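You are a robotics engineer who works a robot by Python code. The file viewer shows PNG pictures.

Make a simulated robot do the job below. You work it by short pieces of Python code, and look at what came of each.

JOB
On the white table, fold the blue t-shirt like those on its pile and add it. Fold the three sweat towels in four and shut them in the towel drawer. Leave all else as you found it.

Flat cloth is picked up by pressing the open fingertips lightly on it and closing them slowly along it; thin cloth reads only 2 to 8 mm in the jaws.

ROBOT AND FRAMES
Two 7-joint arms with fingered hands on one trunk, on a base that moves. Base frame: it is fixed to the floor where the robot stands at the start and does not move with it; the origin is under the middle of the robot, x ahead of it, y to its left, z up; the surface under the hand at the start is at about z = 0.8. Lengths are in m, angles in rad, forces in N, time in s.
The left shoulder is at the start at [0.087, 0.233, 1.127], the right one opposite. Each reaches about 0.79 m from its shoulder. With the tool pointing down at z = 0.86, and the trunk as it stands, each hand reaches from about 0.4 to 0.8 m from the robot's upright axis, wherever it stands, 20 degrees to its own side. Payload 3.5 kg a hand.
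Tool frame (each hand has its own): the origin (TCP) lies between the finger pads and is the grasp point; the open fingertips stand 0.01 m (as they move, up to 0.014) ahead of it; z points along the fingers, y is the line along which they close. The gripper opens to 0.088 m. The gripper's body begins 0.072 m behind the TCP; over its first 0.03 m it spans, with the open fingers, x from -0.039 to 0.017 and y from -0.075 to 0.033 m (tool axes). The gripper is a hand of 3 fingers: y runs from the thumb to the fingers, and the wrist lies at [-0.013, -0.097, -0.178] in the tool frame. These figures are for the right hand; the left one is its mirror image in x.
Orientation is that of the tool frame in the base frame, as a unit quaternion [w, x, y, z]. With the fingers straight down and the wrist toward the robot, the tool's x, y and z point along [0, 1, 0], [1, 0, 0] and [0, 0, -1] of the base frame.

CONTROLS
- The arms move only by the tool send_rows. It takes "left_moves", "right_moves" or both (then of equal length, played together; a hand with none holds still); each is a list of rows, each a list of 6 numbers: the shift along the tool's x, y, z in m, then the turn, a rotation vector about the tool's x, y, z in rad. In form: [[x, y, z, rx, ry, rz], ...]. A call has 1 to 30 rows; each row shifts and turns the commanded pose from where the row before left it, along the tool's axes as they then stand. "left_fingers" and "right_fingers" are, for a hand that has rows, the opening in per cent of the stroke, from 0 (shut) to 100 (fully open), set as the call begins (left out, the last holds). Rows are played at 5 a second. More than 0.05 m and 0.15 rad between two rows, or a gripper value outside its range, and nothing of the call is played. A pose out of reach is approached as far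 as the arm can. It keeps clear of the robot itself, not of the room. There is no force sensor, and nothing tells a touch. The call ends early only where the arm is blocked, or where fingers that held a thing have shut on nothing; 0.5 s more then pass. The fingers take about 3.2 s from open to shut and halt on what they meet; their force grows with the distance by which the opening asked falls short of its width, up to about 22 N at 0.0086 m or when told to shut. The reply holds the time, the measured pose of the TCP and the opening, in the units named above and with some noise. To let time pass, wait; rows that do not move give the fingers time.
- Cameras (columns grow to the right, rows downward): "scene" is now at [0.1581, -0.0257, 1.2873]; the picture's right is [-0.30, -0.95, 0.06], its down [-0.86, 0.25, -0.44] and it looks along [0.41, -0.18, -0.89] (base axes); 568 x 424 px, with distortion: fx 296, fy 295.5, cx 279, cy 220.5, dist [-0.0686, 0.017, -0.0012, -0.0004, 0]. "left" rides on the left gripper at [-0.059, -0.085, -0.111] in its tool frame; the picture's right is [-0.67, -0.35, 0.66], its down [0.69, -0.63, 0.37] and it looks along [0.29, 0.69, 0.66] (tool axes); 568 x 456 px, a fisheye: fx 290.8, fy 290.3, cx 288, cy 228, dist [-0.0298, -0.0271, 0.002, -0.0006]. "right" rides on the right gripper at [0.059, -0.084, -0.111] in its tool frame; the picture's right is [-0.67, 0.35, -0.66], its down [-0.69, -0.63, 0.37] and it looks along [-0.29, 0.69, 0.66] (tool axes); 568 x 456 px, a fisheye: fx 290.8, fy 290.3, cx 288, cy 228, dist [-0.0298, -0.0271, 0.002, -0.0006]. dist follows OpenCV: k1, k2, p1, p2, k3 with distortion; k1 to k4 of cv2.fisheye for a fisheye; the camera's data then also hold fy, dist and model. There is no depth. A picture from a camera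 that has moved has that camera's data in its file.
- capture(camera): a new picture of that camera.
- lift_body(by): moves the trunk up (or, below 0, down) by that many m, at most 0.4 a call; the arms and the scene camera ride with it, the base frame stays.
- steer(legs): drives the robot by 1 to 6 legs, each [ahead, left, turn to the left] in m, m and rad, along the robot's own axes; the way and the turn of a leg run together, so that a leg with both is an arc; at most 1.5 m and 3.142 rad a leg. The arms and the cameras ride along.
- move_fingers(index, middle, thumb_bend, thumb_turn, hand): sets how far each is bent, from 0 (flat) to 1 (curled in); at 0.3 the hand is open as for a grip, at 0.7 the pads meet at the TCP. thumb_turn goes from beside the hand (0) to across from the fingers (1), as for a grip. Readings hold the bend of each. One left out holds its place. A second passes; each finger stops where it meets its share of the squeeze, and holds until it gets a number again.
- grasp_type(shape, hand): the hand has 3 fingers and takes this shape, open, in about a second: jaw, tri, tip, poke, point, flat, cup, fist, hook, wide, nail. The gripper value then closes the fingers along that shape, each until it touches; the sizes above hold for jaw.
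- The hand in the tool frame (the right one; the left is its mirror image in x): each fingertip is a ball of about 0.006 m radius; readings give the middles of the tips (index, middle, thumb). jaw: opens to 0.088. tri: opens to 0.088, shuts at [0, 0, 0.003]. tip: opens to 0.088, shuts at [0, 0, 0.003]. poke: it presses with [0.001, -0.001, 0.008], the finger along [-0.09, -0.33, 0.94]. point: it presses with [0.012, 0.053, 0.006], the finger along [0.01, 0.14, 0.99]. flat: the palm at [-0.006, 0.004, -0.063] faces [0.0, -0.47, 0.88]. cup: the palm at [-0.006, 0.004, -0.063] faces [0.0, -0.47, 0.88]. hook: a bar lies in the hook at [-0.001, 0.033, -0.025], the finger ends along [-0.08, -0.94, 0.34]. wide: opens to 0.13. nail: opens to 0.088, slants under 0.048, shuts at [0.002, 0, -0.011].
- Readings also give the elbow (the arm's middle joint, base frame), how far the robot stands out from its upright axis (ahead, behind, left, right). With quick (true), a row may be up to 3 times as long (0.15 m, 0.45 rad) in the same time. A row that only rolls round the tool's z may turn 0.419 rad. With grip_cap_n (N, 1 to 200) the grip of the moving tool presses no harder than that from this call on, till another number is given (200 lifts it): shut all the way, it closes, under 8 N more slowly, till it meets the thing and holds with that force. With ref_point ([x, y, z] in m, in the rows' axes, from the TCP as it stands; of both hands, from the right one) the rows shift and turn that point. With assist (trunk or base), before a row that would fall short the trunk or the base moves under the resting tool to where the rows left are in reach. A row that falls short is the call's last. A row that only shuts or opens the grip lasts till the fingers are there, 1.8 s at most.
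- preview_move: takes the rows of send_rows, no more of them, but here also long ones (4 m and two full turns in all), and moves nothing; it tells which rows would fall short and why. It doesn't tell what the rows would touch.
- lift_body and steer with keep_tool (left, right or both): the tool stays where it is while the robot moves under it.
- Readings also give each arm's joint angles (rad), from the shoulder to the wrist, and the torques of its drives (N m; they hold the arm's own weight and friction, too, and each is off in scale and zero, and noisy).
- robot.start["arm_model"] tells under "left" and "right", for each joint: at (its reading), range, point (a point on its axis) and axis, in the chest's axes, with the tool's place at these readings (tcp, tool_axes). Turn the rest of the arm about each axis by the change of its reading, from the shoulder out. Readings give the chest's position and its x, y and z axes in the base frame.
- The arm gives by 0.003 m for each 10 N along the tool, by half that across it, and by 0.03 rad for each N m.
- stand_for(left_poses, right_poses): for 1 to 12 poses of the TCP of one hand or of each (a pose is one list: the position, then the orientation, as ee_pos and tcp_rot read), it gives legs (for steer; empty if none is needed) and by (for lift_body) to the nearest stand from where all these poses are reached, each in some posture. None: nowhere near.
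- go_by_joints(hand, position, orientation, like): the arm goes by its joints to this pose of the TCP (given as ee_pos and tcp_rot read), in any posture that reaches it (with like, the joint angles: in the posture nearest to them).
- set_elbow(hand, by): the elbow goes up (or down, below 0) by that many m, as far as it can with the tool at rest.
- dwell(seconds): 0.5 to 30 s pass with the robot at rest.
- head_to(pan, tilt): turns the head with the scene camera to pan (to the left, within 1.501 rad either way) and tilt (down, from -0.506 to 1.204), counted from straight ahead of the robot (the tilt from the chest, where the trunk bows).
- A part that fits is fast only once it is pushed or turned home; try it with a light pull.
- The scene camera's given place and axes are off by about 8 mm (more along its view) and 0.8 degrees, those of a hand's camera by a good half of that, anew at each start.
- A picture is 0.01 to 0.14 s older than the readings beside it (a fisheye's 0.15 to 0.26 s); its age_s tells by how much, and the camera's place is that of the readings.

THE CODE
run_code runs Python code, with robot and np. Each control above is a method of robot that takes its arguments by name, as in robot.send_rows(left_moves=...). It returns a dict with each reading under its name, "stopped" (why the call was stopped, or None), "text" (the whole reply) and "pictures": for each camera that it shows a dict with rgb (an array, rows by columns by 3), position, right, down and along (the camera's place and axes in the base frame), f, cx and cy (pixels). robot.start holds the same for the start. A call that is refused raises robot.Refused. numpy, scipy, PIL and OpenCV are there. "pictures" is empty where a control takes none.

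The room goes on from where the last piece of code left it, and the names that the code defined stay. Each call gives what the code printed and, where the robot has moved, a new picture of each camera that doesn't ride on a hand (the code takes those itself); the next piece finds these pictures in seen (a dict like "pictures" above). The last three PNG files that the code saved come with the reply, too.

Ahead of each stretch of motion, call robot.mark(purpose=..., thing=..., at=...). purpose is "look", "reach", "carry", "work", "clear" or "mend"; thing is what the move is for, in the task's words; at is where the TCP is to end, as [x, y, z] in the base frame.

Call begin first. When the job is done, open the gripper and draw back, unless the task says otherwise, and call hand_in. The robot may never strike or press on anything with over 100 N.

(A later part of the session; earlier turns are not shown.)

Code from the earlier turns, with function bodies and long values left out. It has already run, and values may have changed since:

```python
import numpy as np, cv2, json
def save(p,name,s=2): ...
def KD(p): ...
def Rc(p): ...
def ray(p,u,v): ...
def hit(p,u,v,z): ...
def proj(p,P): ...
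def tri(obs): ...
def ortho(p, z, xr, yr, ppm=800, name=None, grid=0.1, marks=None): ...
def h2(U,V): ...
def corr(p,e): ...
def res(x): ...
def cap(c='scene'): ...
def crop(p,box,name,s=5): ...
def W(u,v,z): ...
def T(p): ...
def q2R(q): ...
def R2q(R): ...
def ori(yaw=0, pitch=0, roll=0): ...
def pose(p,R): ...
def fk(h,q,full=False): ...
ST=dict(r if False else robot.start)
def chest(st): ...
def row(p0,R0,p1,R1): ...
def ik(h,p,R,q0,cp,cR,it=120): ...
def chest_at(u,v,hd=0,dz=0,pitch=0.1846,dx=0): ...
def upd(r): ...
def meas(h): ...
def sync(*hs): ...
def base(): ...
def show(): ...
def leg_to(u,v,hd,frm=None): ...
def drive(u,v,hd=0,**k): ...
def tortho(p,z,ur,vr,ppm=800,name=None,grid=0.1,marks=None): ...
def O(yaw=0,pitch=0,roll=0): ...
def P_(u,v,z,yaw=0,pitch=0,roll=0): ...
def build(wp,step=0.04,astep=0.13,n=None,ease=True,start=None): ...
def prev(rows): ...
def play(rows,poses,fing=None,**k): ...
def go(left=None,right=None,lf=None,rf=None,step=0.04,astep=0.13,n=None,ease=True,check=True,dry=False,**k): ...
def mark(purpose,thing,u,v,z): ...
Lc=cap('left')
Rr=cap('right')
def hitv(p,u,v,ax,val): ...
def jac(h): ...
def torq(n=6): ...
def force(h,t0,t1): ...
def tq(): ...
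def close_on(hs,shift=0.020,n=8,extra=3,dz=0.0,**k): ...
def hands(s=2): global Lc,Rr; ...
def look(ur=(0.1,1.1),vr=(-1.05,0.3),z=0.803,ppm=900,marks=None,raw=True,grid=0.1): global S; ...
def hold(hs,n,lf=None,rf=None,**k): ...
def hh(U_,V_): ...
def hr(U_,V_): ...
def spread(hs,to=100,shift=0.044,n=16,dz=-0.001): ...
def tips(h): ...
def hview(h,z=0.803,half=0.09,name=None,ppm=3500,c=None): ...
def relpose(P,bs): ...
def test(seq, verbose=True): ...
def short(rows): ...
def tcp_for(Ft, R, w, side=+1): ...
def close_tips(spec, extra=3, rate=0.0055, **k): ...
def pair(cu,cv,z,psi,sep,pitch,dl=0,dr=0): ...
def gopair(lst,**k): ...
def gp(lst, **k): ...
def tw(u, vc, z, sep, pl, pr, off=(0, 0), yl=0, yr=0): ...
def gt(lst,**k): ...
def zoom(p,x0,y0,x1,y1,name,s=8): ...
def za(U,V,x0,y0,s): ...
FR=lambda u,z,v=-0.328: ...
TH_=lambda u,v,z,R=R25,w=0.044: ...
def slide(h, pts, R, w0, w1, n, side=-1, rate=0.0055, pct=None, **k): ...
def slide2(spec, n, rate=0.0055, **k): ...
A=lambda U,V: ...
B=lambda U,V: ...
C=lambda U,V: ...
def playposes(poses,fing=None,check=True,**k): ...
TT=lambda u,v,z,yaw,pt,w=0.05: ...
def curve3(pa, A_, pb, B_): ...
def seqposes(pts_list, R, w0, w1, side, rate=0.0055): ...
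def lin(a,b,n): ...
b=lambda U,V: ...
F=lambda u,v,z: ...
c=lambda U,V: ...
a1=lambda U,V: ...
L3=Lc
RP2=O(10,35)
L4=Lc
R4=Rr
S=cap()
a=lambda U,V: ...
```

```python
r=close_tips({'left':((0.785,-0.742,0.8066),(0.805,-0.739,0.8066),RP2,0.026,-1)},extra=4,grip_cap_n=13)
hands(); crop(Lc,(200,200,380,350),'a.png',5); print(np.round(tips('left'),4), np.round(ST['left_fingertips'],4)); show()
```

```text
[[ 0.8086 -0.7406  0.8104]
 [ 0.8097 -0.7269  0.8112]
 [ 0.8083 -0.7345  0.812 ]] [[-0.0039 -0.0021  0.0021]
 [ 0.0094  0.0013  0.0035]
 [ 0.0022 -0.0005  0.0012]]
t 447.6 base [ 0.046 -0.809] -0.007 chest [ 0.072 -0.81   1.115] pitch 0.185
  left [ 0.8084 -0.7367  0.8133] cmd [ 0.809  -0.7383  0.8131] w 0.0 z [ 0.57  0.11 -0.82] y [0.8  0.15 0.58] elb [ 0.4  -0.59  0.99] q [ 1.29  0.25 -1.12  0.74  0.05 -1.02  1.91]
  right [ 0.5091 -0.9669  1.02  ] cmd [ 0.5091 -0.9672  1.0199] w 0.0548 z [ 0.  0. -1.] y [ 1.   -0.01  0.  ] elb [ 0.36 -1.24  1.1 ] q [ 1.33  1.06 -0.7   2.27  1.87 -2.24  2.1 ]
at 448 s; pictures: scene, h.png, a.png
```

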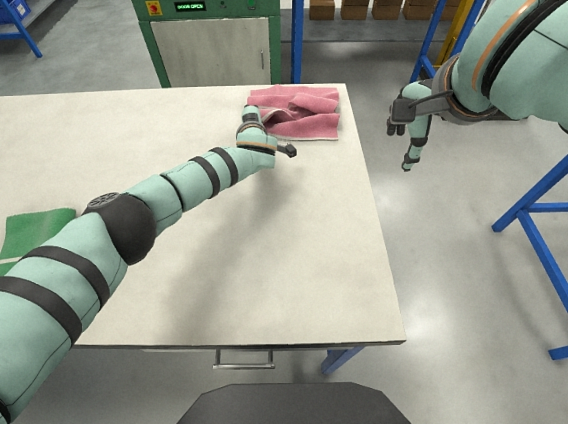

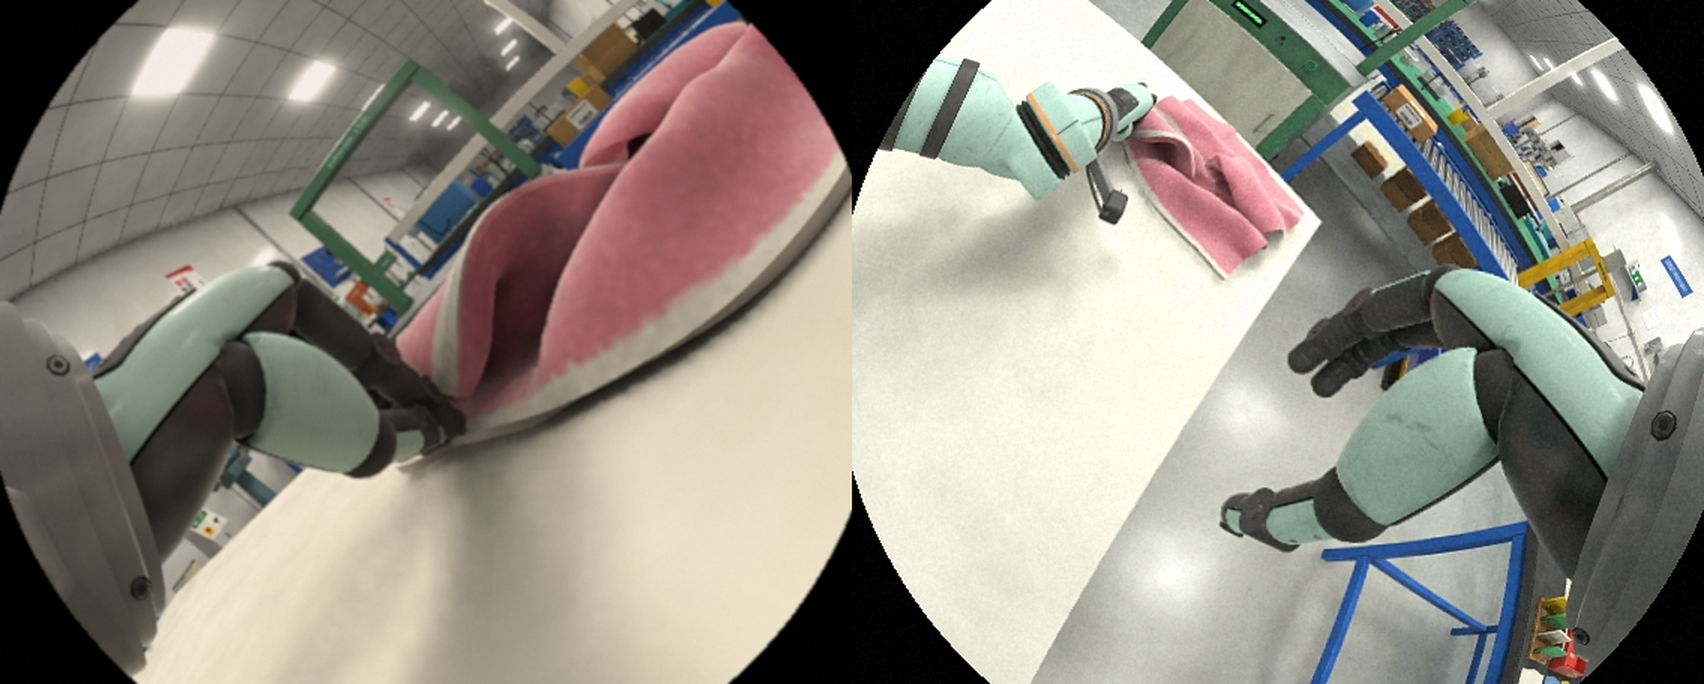

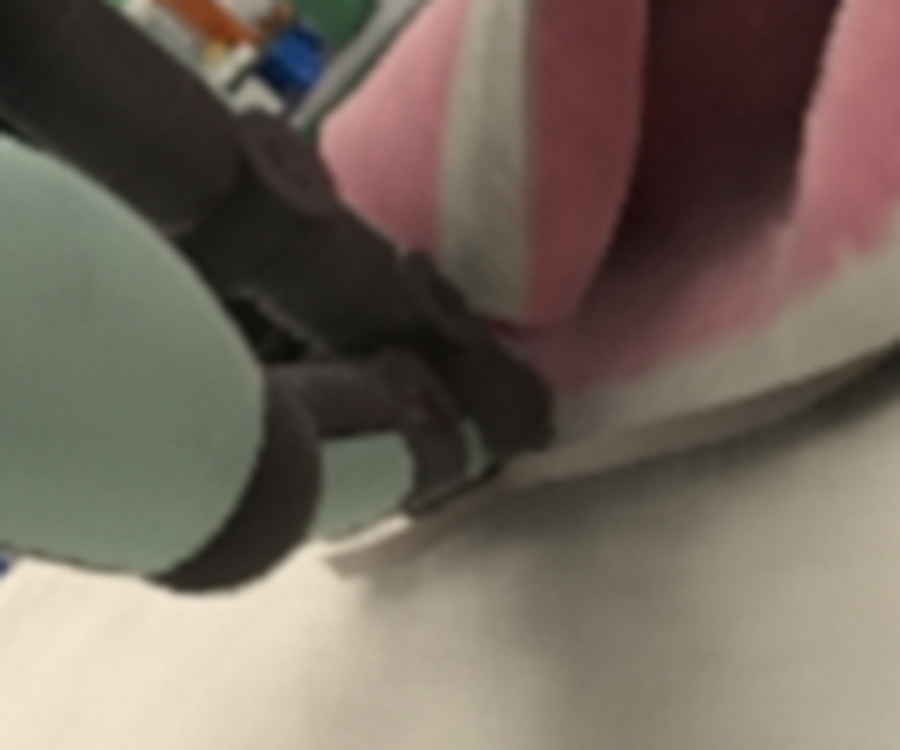

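```python
mark('mend','pink towel',0.745,-0.728,0.812)
t0=tq()
go(left=[(W(0.810,-0.738,0.8115),RP2),(W(0.745,-0.728,0.8115),RP2)],n=8)
print(force('left',t0,tq()))
show(); print(np.round(tips('left'),4)); hands()
look((0.6,1.05),(-1.05,-0.6),z=0.806,ppm=2000,grid=0.05,raw=False)
```

```text
[ 5.0252 -0.4791 -1.6366]
t 450.4 base [ 0.046 -0.809] -0.007 chest [ 0.071 -0.81   1.115] pitch 0.184
  left [ 0.7446 -0.7265  0.8116] cmd [ 0.745  -0.728   0.8115] w 0.0 z [ 0.57  0.11 -0.82] y [0.8  0.15 0.58] elb [ 0.38 -0.53  0.95] q [ 1.11  0.42 -1.06  1.23  0.09 -1.33  1.93]
  right [ 0.5092 -0.9667  1.0199] cmd [ 0.5091 -0.9672  1.0199] w 0.0548 z [ 0.  0. -1.] y [ 1.   -0.01  0.  ] elb [ 0.36 -1.24  1.1 ] q [ 1.33  1.06 -0.7   2.27  1.87 -2.24  2.1 ]
[[ 0.7481 -0.7319  0.809 ]
 [ 0.7476 -0.716   0.8104]
 [ 0.7444 -0.725   0.8098]]
at 451 s; pictures: scene, h.png, o.png
```

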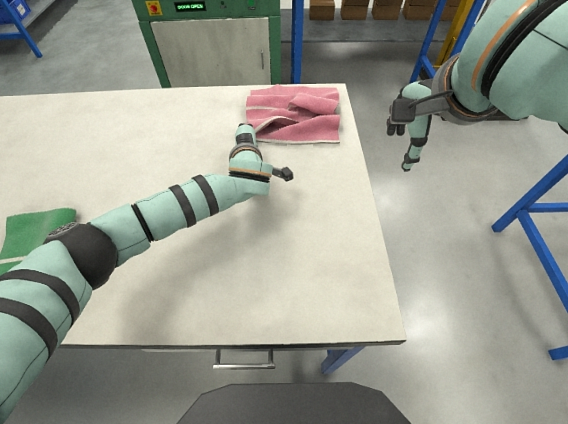

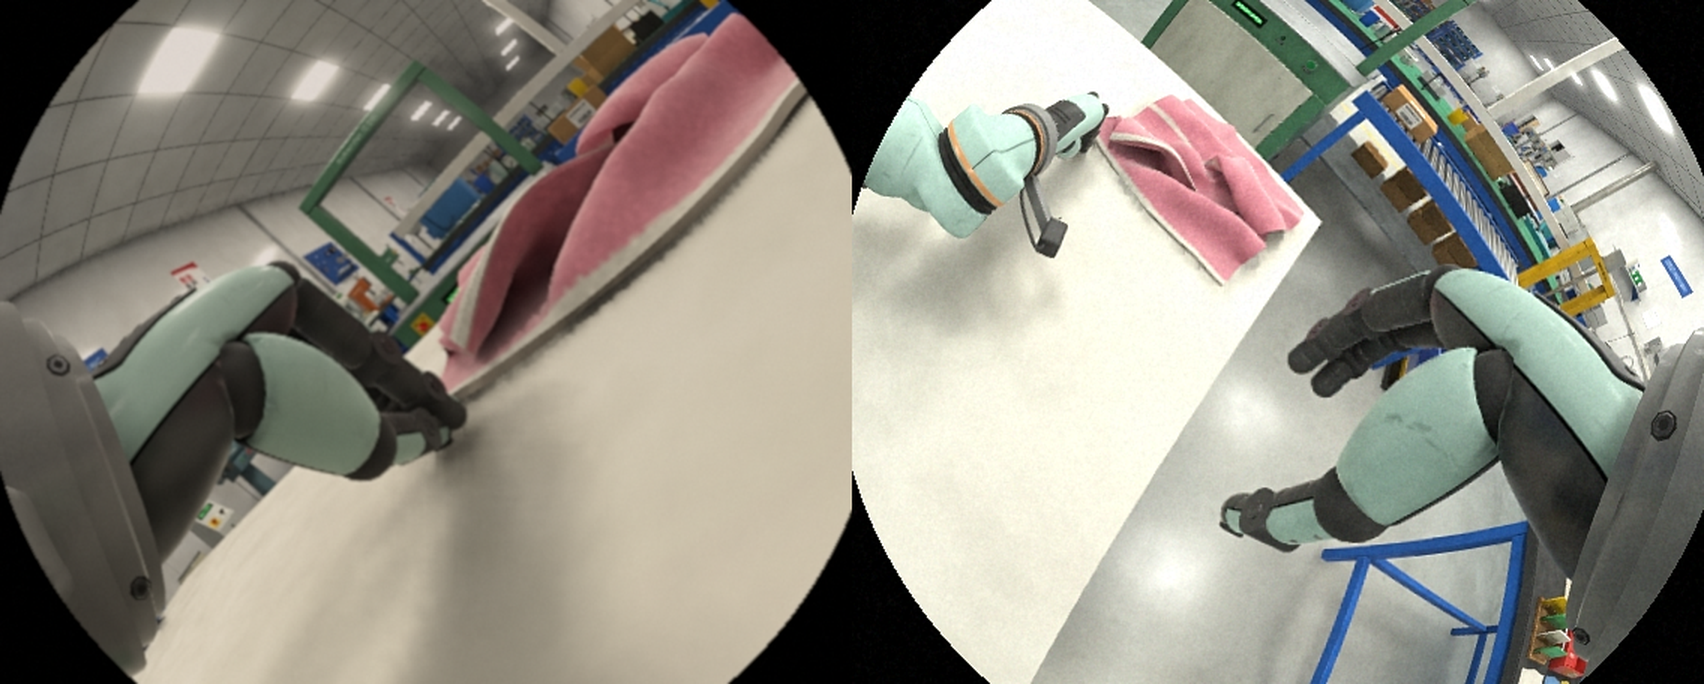

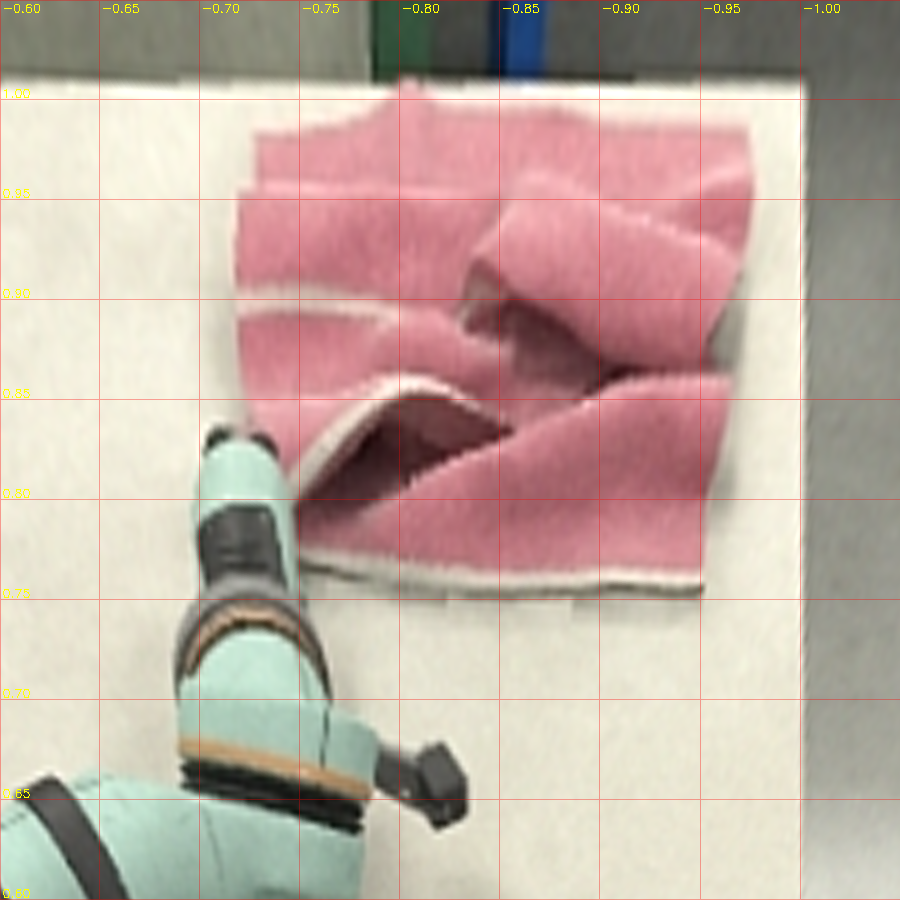

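```python
RDl=O(-16,32); RDr=O(16,32)
Lw=[(W(0.745,-0.745,0.84),O(4,34)),(W(0.785,-0.79,0.85),O(-10,33)),(W(0.799,-0.802,0.83),RDl),(W(0.799,-0.802,0.8105),RDl)]
Rw=[(W(0.62,-0.965,0.95),O(5,14)),(W(0.775,-0.94,0.87),O(13,30)),(W(0.802,-0.933,0.835),RDr),(W(0.799,-0.933,0.8105),RDr)]
if go(left=Lw,right=Rw,dry=True):
    mark('reach','pink towel',0.799,-0.802,0.8105)
    go(left=Lw,right=Rw,rf=0,grip_cap_n=13)
    show(); print(np.round(tips('left'),4),np.round(tips('right'),4)); hands()
```

```text
12 every row is in reach
t 453.5 base [ 0.046 -0.809] -0.007 chest [ 0.071 -0.809  1.115] pitch 0.183
  left [ 0.7987 -0.8012  0.8116] cmd [ 0.799  -0.802   0.8105] w 0.0 z [ 0.51 -0.15 -0.85] y [ 0.82 -0.23  0.53] elb [ 0.41 -0.58  1.  ] q [ 1.32  0.3  -1.2   0.77  0.09 -0.5   1.55]
  right [ 0.7981 -0.9317  0.8123] cmd [ 0.799  -0.933   0.8105] w 0.0 z [ 0.51  0.15 -0.85] y [0.82 0.23 0.53] elb [ 0.37 -1.11  0.96] q [ 1.08  0.47 -0.77  0.97  0.32 -0.42  0.87]
[[ 0.7982 -0.8038  0.8089]
 [ 0.8051 -0.7915  0.8094]
 [ 0.7999 -0.7961  0.8113]] [[ 0.8002 -0.9288  0.8111]
 [ 0.8021 -0.9403  0.8101]
 [ 0.7977 -0.9339  0.8105]]
at 454 s; pictures: scene, h.png
```

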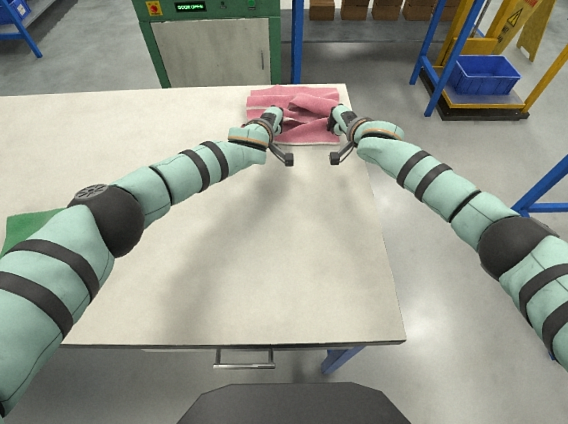

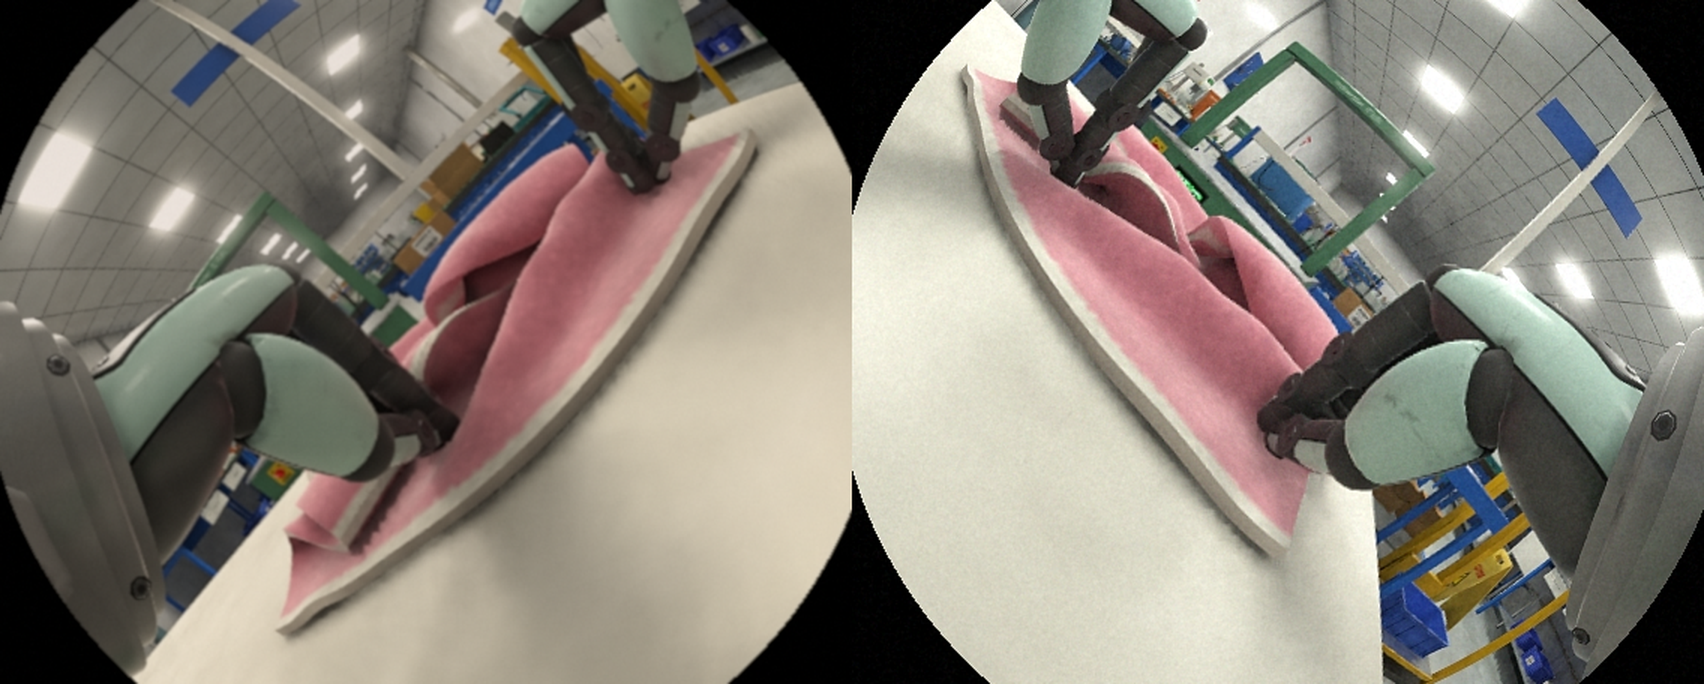

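```python
mark('work','pink towel',0.55,-0.772,0.8105)
go(left=[(W(0.55,-0.772,0.8108),RDl)],right=[(W(0.55,-0.903,0.8112),RDr)],n=14)
show(); print(np.round(tips('left'),4),np.round(tips('right'),4)); hands()
look((0.4,1.05),(-1.05,-0.55),z=0.806,ppm=1400,grid=0.05,raw=False)
```

```text
t 457.1 base [ 0.046 -0.809] -0.007 chest [ 0.07  -0.809  1.115] pitch 0.182
  left [ 0.5502 -0.7707  0.8117] cmd [ 0.55   -0.772   0.8108] w 0.0 z [ 0.51 -0.15 -0.85] y [ 0.82 -0.23  0.53] elb [ 0.31 -0.43  0.92] q [ 0.82  0.69 -1.14  2.05  0.08 -1.39  1.76]
  right [ 0.5492 -0.9014  0.8116] cmd [ 0.55   -0.903   0.8112] w 0.0 z [ 0.51  0.15 -0.85] y [0.82 0.23 0.53] elb [ 0.2  -1.18  0.85] q [ 0.4   0.54 -0.65  2.1   0.07 -1.09  1.12]
[[ 0.5481 -0.7738  0.8088]
 [ 0.5576 -0.7645  0.8097]
 [ 0.5525 -0.768   0.8119]] [[ 0.5481 -0.8962  0.8083]
 [ 0.5549 -0.9097  0.8092]
 [ 0.5506 -0.9019  0.811 ]]
at 457 s; pictures: scene, h.png, o.png
```

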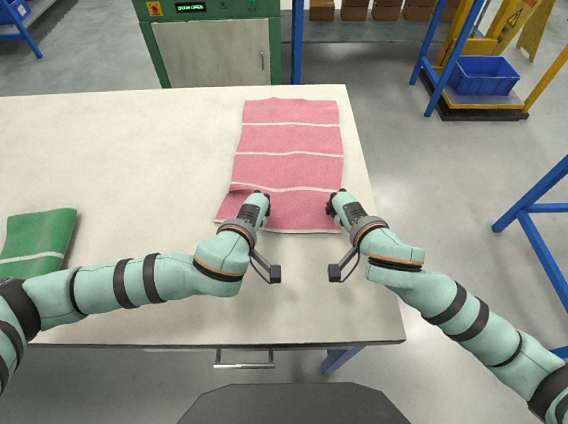

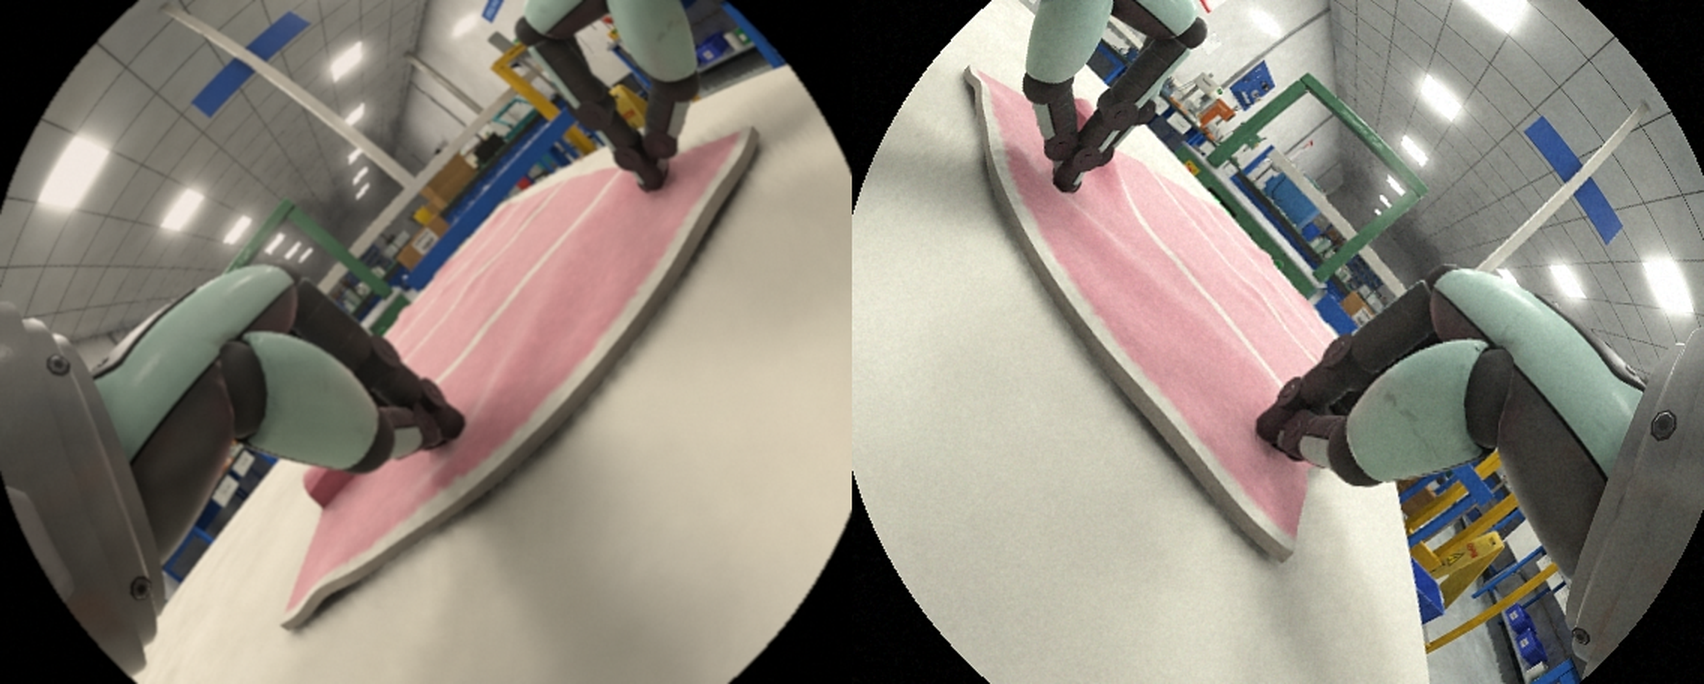

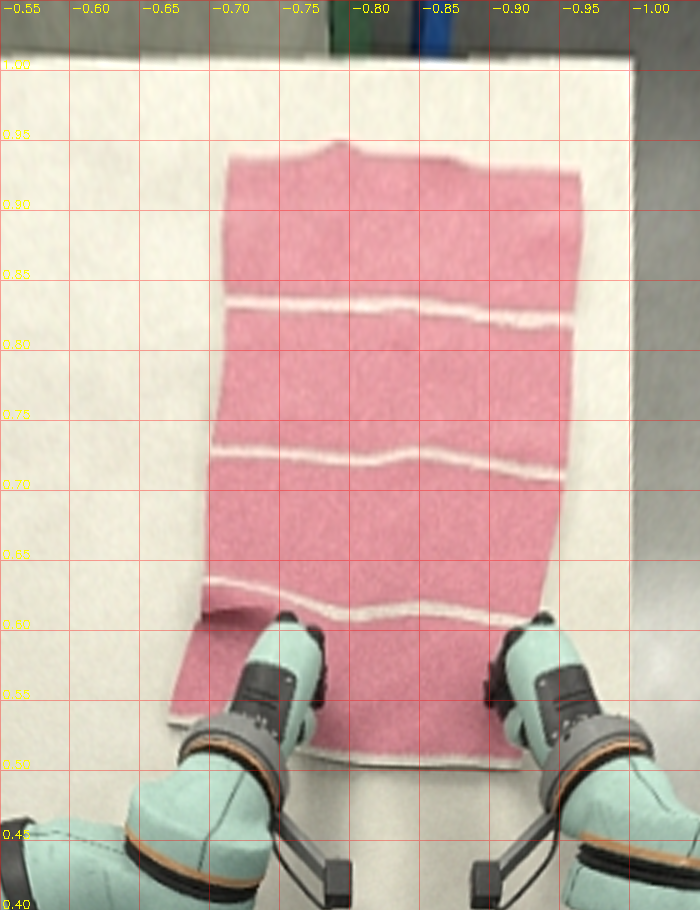

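```python
mark('work','pink towel',0.304,-0.68,0.8105)
r=drive(-0.175,-0.725,0); print(r['stopped'])
show(); print(np.round(tips('left'),4),np.round(tips('right'),4)); hands()
look((0.2,0.85),(-1.05,-0.45),z=0.804,ppm=1400,grid=0.05,raw=False)
```

```text
None
t 459.2 base [-0.173 -0.724] -0.002 chest [-0.148 -0.724  1.115] pitch 0.182
  left [ 0.3319 -0.6827  0.8119] cmd [ 0.3319 -0.6827  0.8119] w 0.0 z [ 0.51 -0.14 -0.85] y [ 0.82 -0.23  0.53] elb [ 0.09 -0.35  0.92] q [ 0.82  0.69 -1.14  2.05  0.08 -1.39  1.76]
  right [ 0.332  -0.8137  0.8119] cmd [ 0.332  -0.8137  0.8119] w 0.0 z [ 0.51  0.15 -0.85] y [0.81 0.24 0.53] elb [-0.01 -1.09  0.85] q [ 0.4   0.54 -0.65  2.09  0.07 -1.09  1.12]
[[ 0.3299 -0.6858  0.809 ]
 [ 0.3393 -0.6764  0.8099]
 [ 0.3341 -0.68    0.8121]] [[ 0.3309 -0.8085  0.8086]
 [ 0.3378 -0.822   0.8095]
 [ 0.3334 -0.8142  0.8113]]
at 459 s; pictures: scene, h.png, o.png
```

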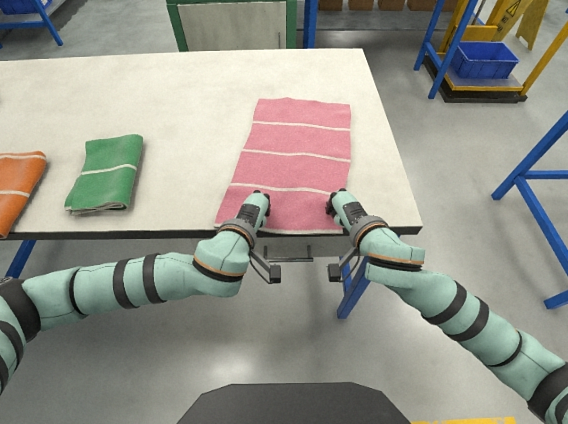

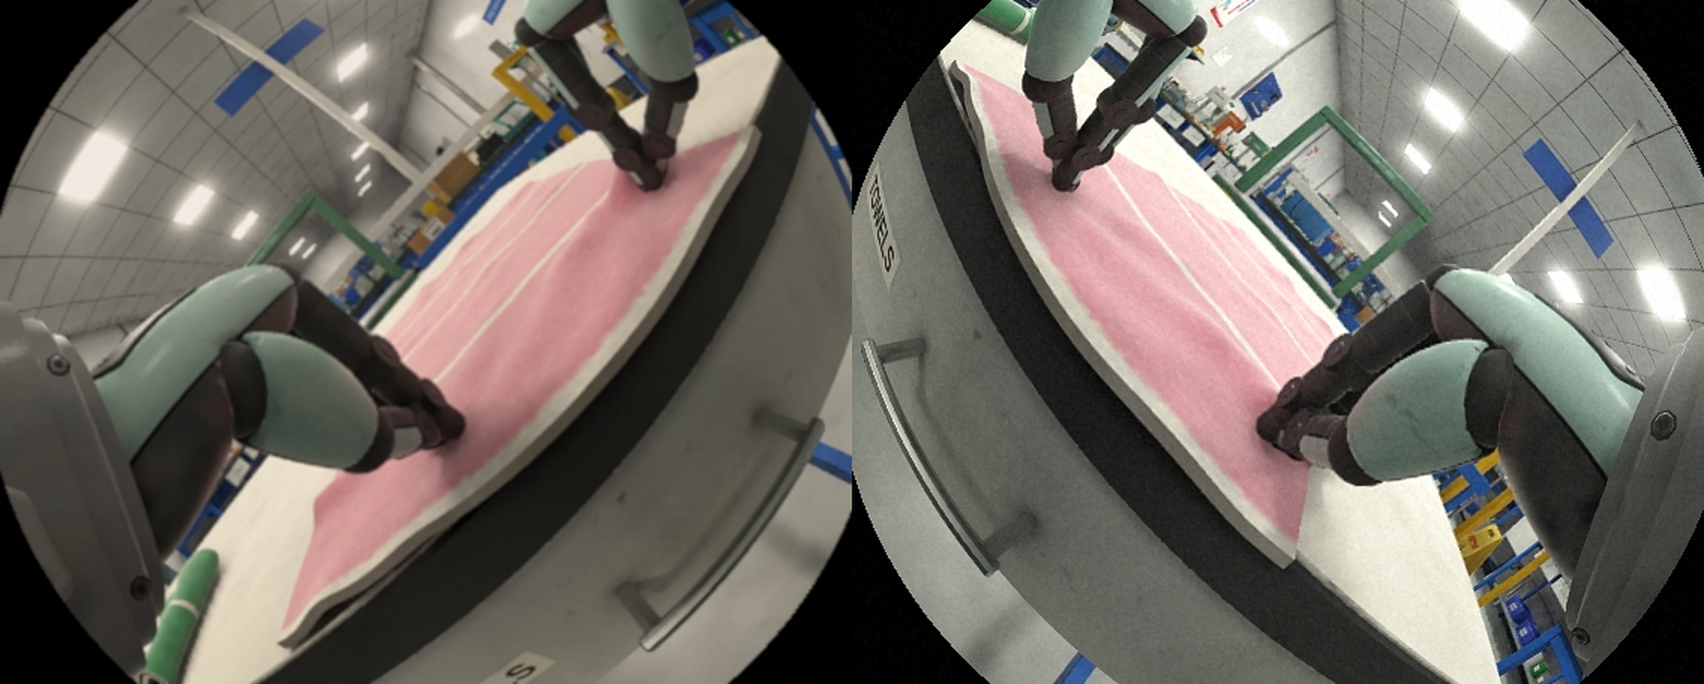

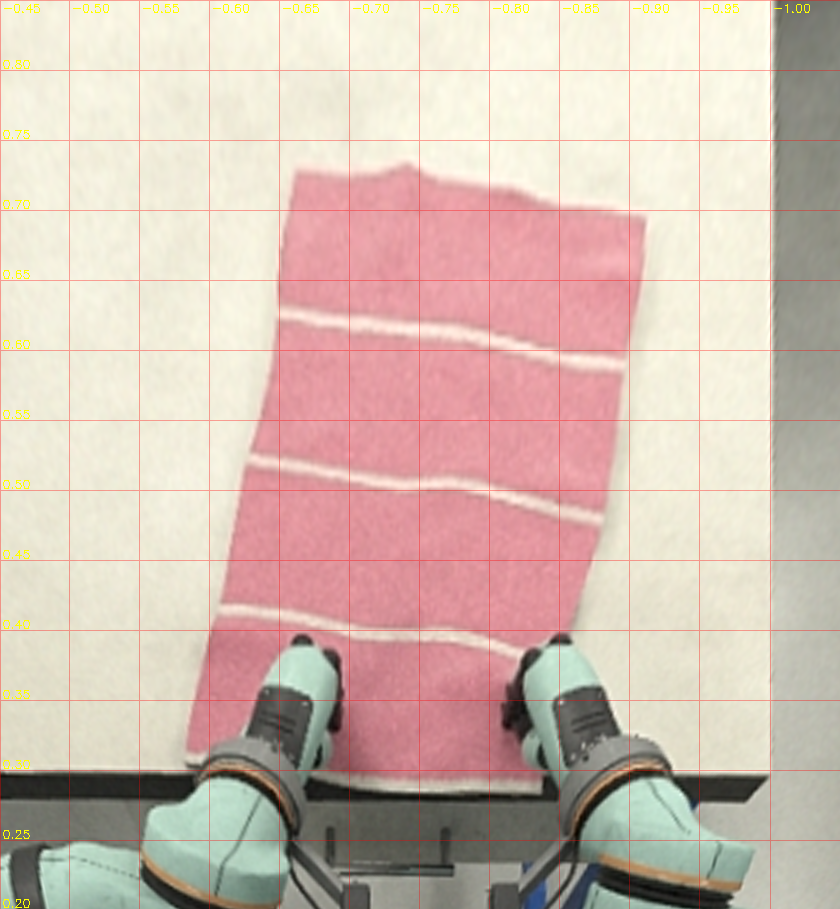

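```python
Lw=[(W(0.302,-0.683,0.8108),O(-11,32))]; Rw=[(W(0.313,-0.8137,0.8112),O(21,32))]
go(left=Lw,right=Rw,n=4)
RS=O(0,50)
Lw=[(W(0.301,-0.681,0.828),O(-10,33)),(W(0.262,-0.635,0.838),O(-3,44)),(W(0.238,-0.61,0.812),RS)]
Rw=[(W(0.312,-0.8137,0.828),O(19,33)),(W(0.262,-0.816,0.838),O(6,44)),(W(0.238,-0.816,0.812),RS)]
if go(left=Lw,right=Rw,dry=True):
    mark('reach','pink towel',0.285,-0.61,0.80)
    go(left=Lw[:1],right=Rw[:1],n=2,ease=False)
    go(left=Lw[1:],right=Rw[1:],lf=45,rf=45,n=8)
show(); hands()
look((0.2,0.85),(-1.05,-0.45),z=0.802,ppm=1400,grid=0.05,raw=False)
```

```text
6 every row is in reach
t 463.3 base [-0.173 -0.725] -0.002 chest [-0.149 -0.723  1.115] pitch 0.181
  left [ 0.2376 -0.6098  0.8123] cmd [ 0.238 -0.61   0.812] w 0.0398 z [ 0.76 -0.01 -0.64] y [ 0.64 -0.    0.76] elb [-0.01 -0.31  0.88] q [ 0.46  0.73 -1.26  2.22 -0.52 -1.74  2.1 ]
  right [ 0.238  -0.8153  0.8118] cmd [ 0.238 -0.816  0.812] w 0.0389 z [ 0.77 -0.   -0.64] y [ 0.64 -0.    0.77] elb [-0.15 -1.04  0.82] q [-0.01  0.34 -0.8   2.17 -0.95 -1.05  1.53]
at 463 s; pictures: scene, h.png, o.png
```

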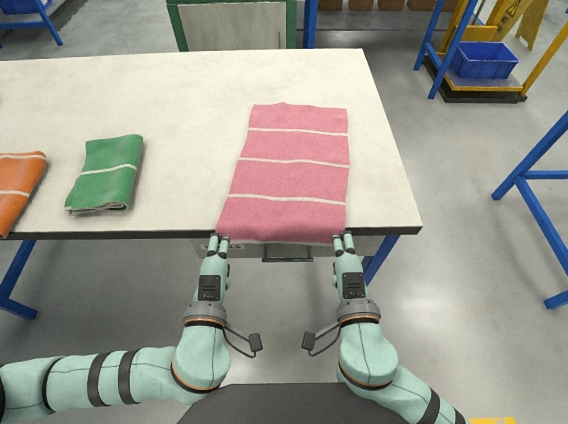

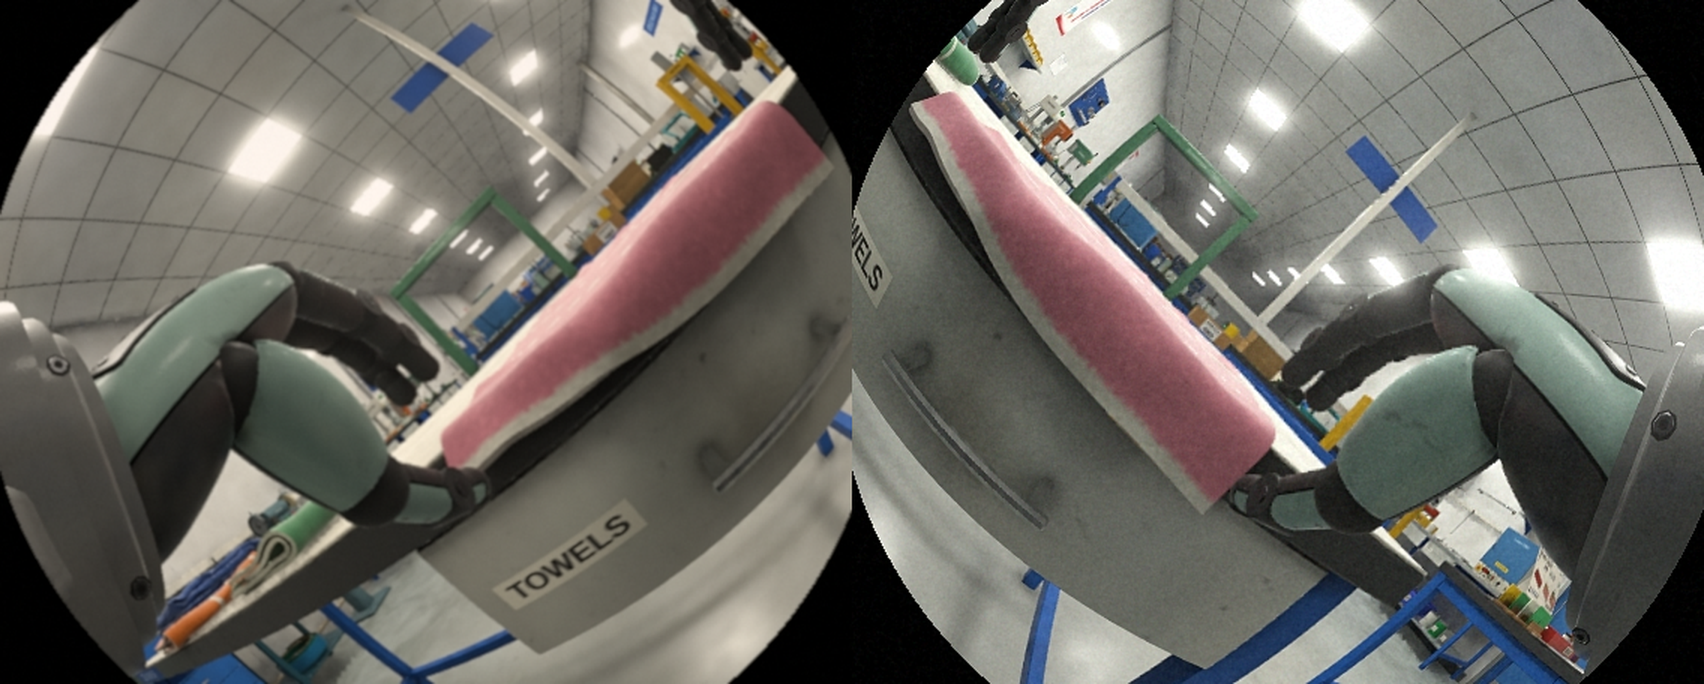

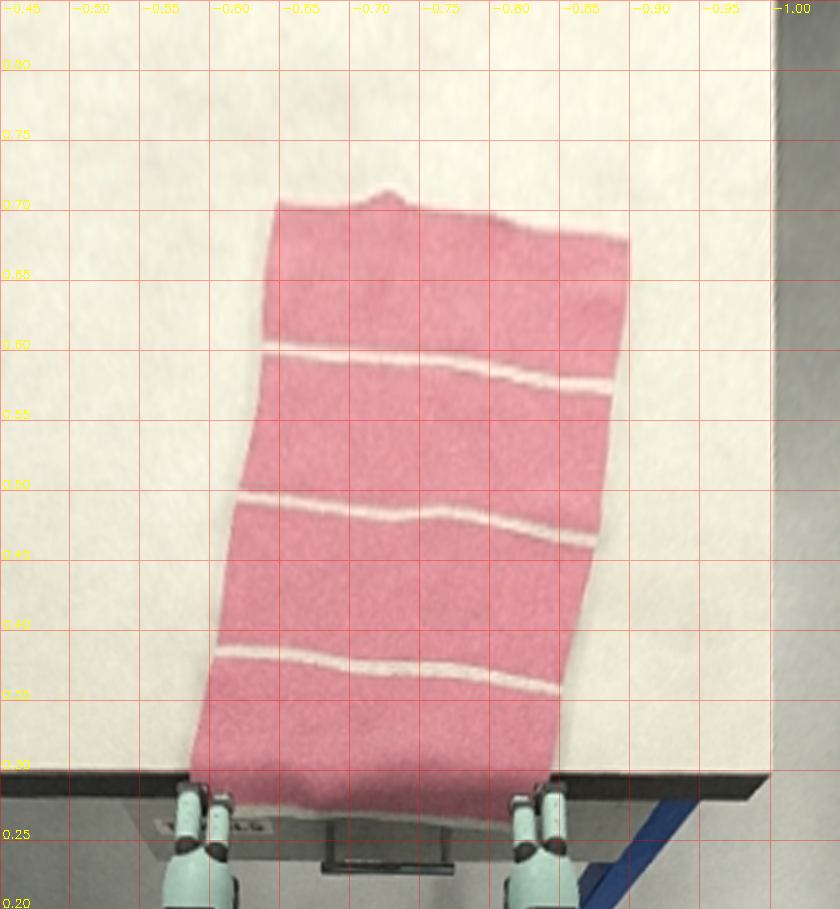

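```python
L5=Lc;R5=Rr
crop(L5,(270,230,430,340),'a.png',6); crop(R5,(170,230,330,360),'b.png',6)
from PIL import Image
im=Image.new('RGB',(1600,800)); 
crop(L5,(480,50,568,138),'c1.png',9); crop(R5,(20,40,108,128),'c2.png',9)
im.paste(Image.open('c1.png'),(0,0)); im.paste(Image.open('c2.png'),(800,0)); im.save('c.png')
crop(L5,(270,230,430,340),'a.png',6); crop(R5,(170,230,330,360),'b.png',6)
```

```text
at 463 s; pictures: c.png, a.png, b.png
```

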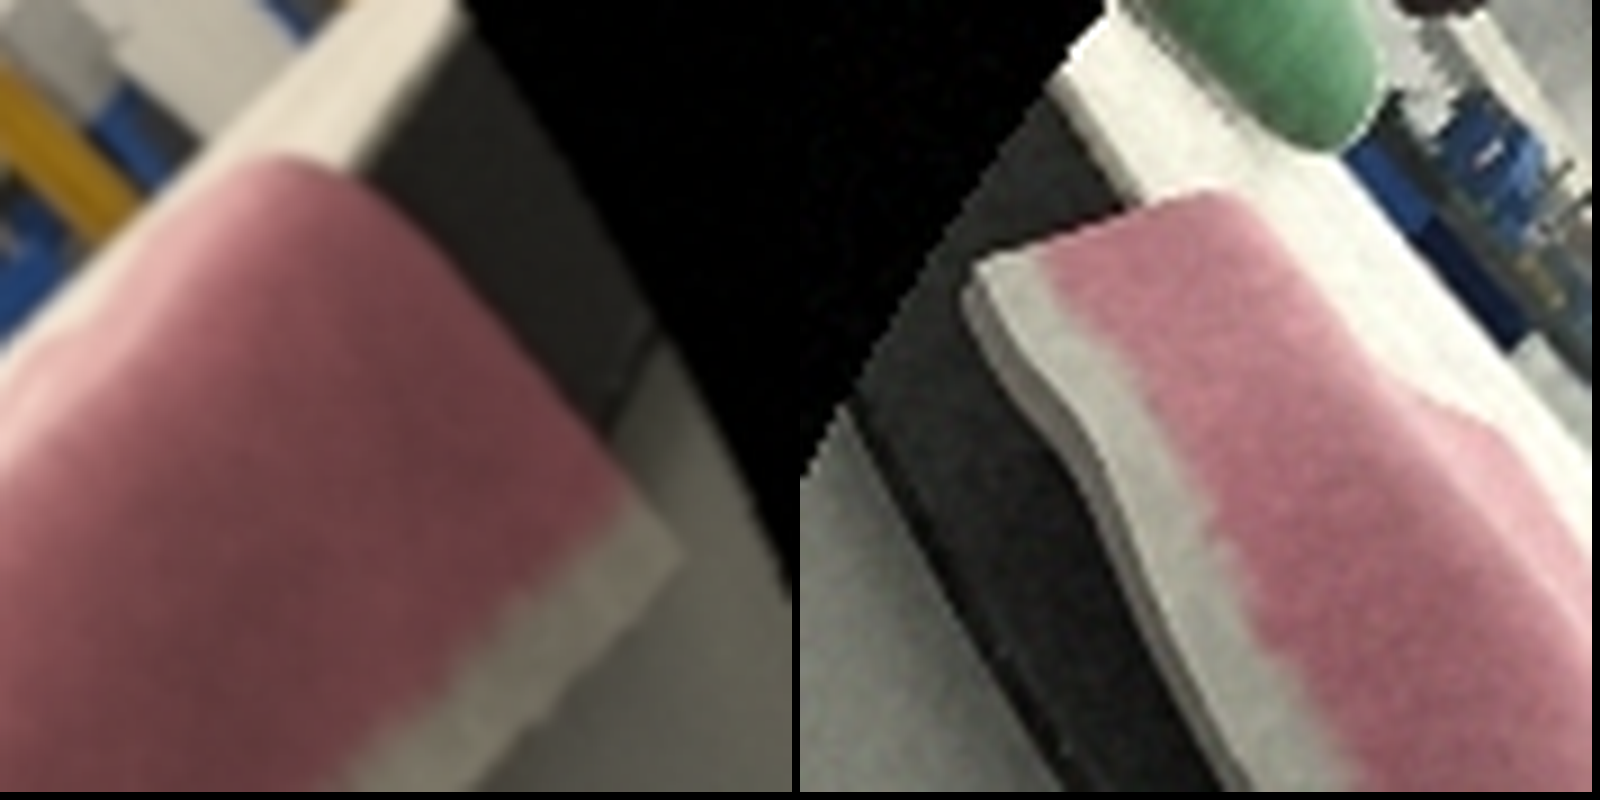

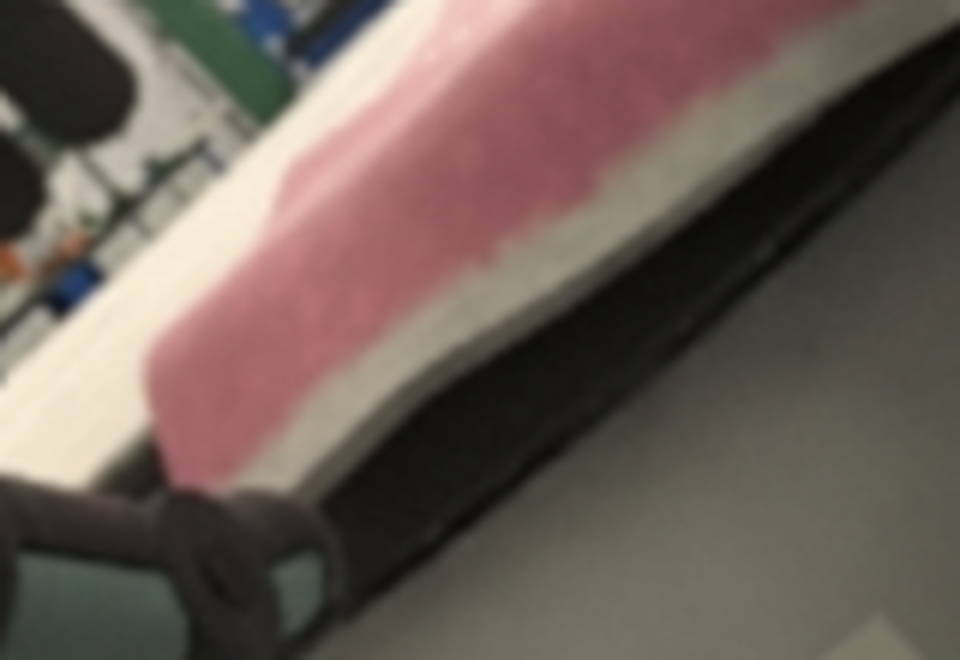

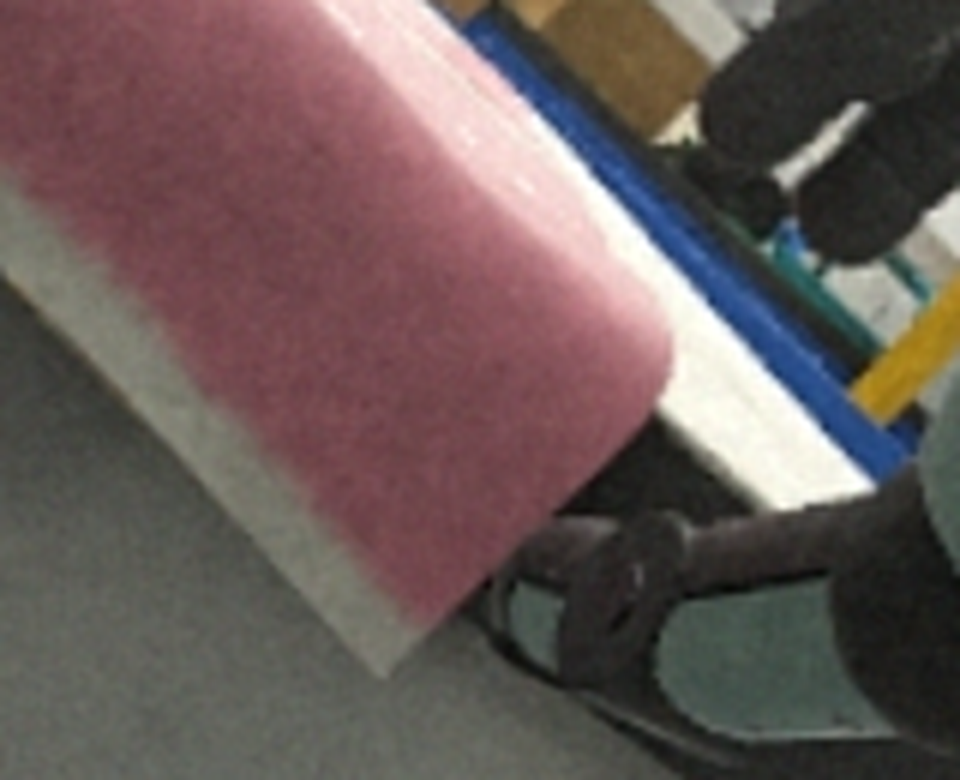

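```python
lc=lambda U,V:(L5,*za(U,V,480,50,9)); rc=lambda U,V:(R5,*za(U-800,V,20,40,9)); a=lambda U,V:(L5,*za(U,V,270,230,6)); b=lambda U,V:(R5,*za(U,V,170,230,6))
for nm,obs in dict(Rcorner=[lc(685,553),b(385,680)],Rband=[lc(625,485),b(418,630)],Ledge=[rc(1200,190),a(147,375)],Redge=[lc(300,157),b(672,370)]).items():
    X,e=tri(obs); print(nm,np.round(T(X),4),np.round(e,4))
for v in (-0.58,-0.585,-0.59): print('Lcorner',v,np.round(hitv(*rc(978,263),1,v),4),np.round(hitv(*a(175,488),1,v),4),np.round(hitv(*rc(1035,250),1,v),4))
# table edge
print(hitv(*b(700,450),2,0.80),hitv(*a(110,470),2,0.80),hitv(*b(700,450),0,0.298),hitv(*a(110,470),0,0.298), hitv(*a(800,245),0,0.298))
```

```text
Rcorner [ 0.2734 -0.8347  0.7564] [0.0011 0.0011]
Rband [ 0.2739 -0.8333  0.7641] [0.0016 0.0016]
Ledge [ 0.2915 -0.5849  0.8042] [0.0006 0.0006]
Redge [ 0.2933 -0.8419  0.8031] [0.0006 0.0006]
Lcorner -0.58 [ 0.2742 -0.58    0.7856] [ 0.2853 -0.58    0.7927] [ 0.2808 -0.58    0.7895]
Lcorner -0.585 [ 0.2692 -0.585   0.7865] [ 0.2749 -0.585   0.7942] [ 0.2757 -0.585   0.7903]
Lcorner -0.59 [ 0.2642 -0.59    0.7873] [ 0.2646 -0.59    0.7957] [ 0.2705 -0.59    0.7911]
[ 0.2667 -0.8389  0.8   ] [ 0.2811 -0.5776  0.8   ] [ 0.298  -0.8545  0.7969] [ 0.298  -0.5689  0.7981] [ 0.298  -0.6527  0.7627]
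at 463 s; pictures: none, as the robot has not moved
```

```python
for pr_ in (90,82,75):
    RHl=O(0,72); RHr=O(0,pr_)
    Lw=[tcp_for((0.25,-0.604,0.772),O(0,64),0.04,-1),tcp_for((0.287,-0.604,0.774),RHl,0.04,-1),tcp_for((0.280,-0.604,0.788),RHl,0.04,-1)]
    Rw=[tcp_for((0.24,-0.813,0.745),O(0,pr_-10),0.06,-1),tcp_for((0.287,-0.813,0.746),RHr,0.066,-1),tcp_for((0.262,-0.815,0.785),RHr,0.066,-1)]
    print(pr_); go(left=Lw,right=Rw,dry=True)
print({k:v for k,v in ST.items() if 'stand' in k})
```

```text
90
9 every row is in reach
82
8 every row is in reach
75
7 every row is in reach
{'stands out': [0.44, 0.26, 0.48, 0.39]}
at 463 s; pictures: scene
```

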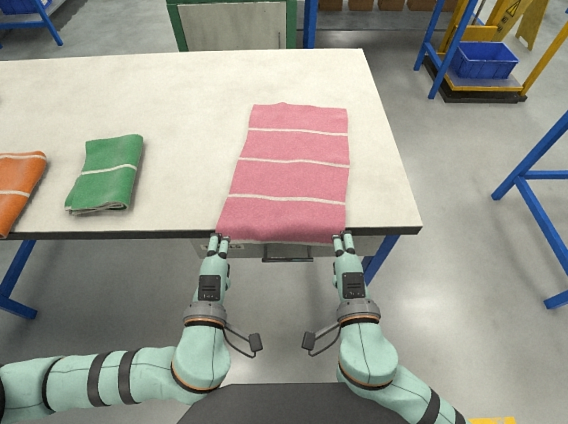

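```python
RHl=O(0,72); RHr=O(0,88)
Lw=[tcp_for((0.245,-0.604,0.776),O(0,63),0.04,-1),tcp_for((0.266,-0.604,0.773),O(0,71),0.04,-1),tcp_for((0.287,-0.604,0.775),RHl,0.04,-1)]
Rw=[tcp_for((0.236,-0.813,0.752),O(0,72),0.055,-1),tcp_for((0.258,-0.813,0.7445),O(0,86),0.064,-1),tcp_for((0.287,-0.813,0.745),RHr,0.064,-1)]
mark('reach','pink towel',0.285,-0.813,0.783)
go(left=Lw,right=Rw,rf=0.064/0.088*100,n=11)
show(); print(np.round(tips('left'),4),np.round(tips('right'),4)); hands()
```

```text
t 465.9 base [-0.173 -0.725] -0.002 chest [-0.148 -0.723  1.115] pitch 0.182
  left [ 0.2929 -0.6043  0.8003] cmd [ 0.2922 -0.604   0.8007] w 0.0398 z [ 0.95 -0.   -0.31] y [0.31 0.01 0.95] elb [ 0.01 -0.34  0.87] q [ 0.53  0.65 -1.29  1.81 -0.92 -1.74  2.46]
  right [ 0.2855 -0.8132  0.7834] cmd [ 0.2853 -0.813   0.7831] w 0.0665 z [ 1.    0.   -0.04] y [0.04 0.   1.  ] elb [-0.07 -1.02  0.81] q [ 0.23  0.27 -0.85  1.41 -1.79 -1.48  2.71]
[[ 0.3039 -0.6087  0.8241]
 [ 0.303  -0.595   0.8225]
 [ 0.2862 -0.604   0.7739]] [[ 0.2912 -0.8071  0.8215]
 [ 0.2908 -0.8234  0.8211]
 [ 0.2874 -0.8137  0.7442]]
at 466 s; pictures: scene, h.png
```

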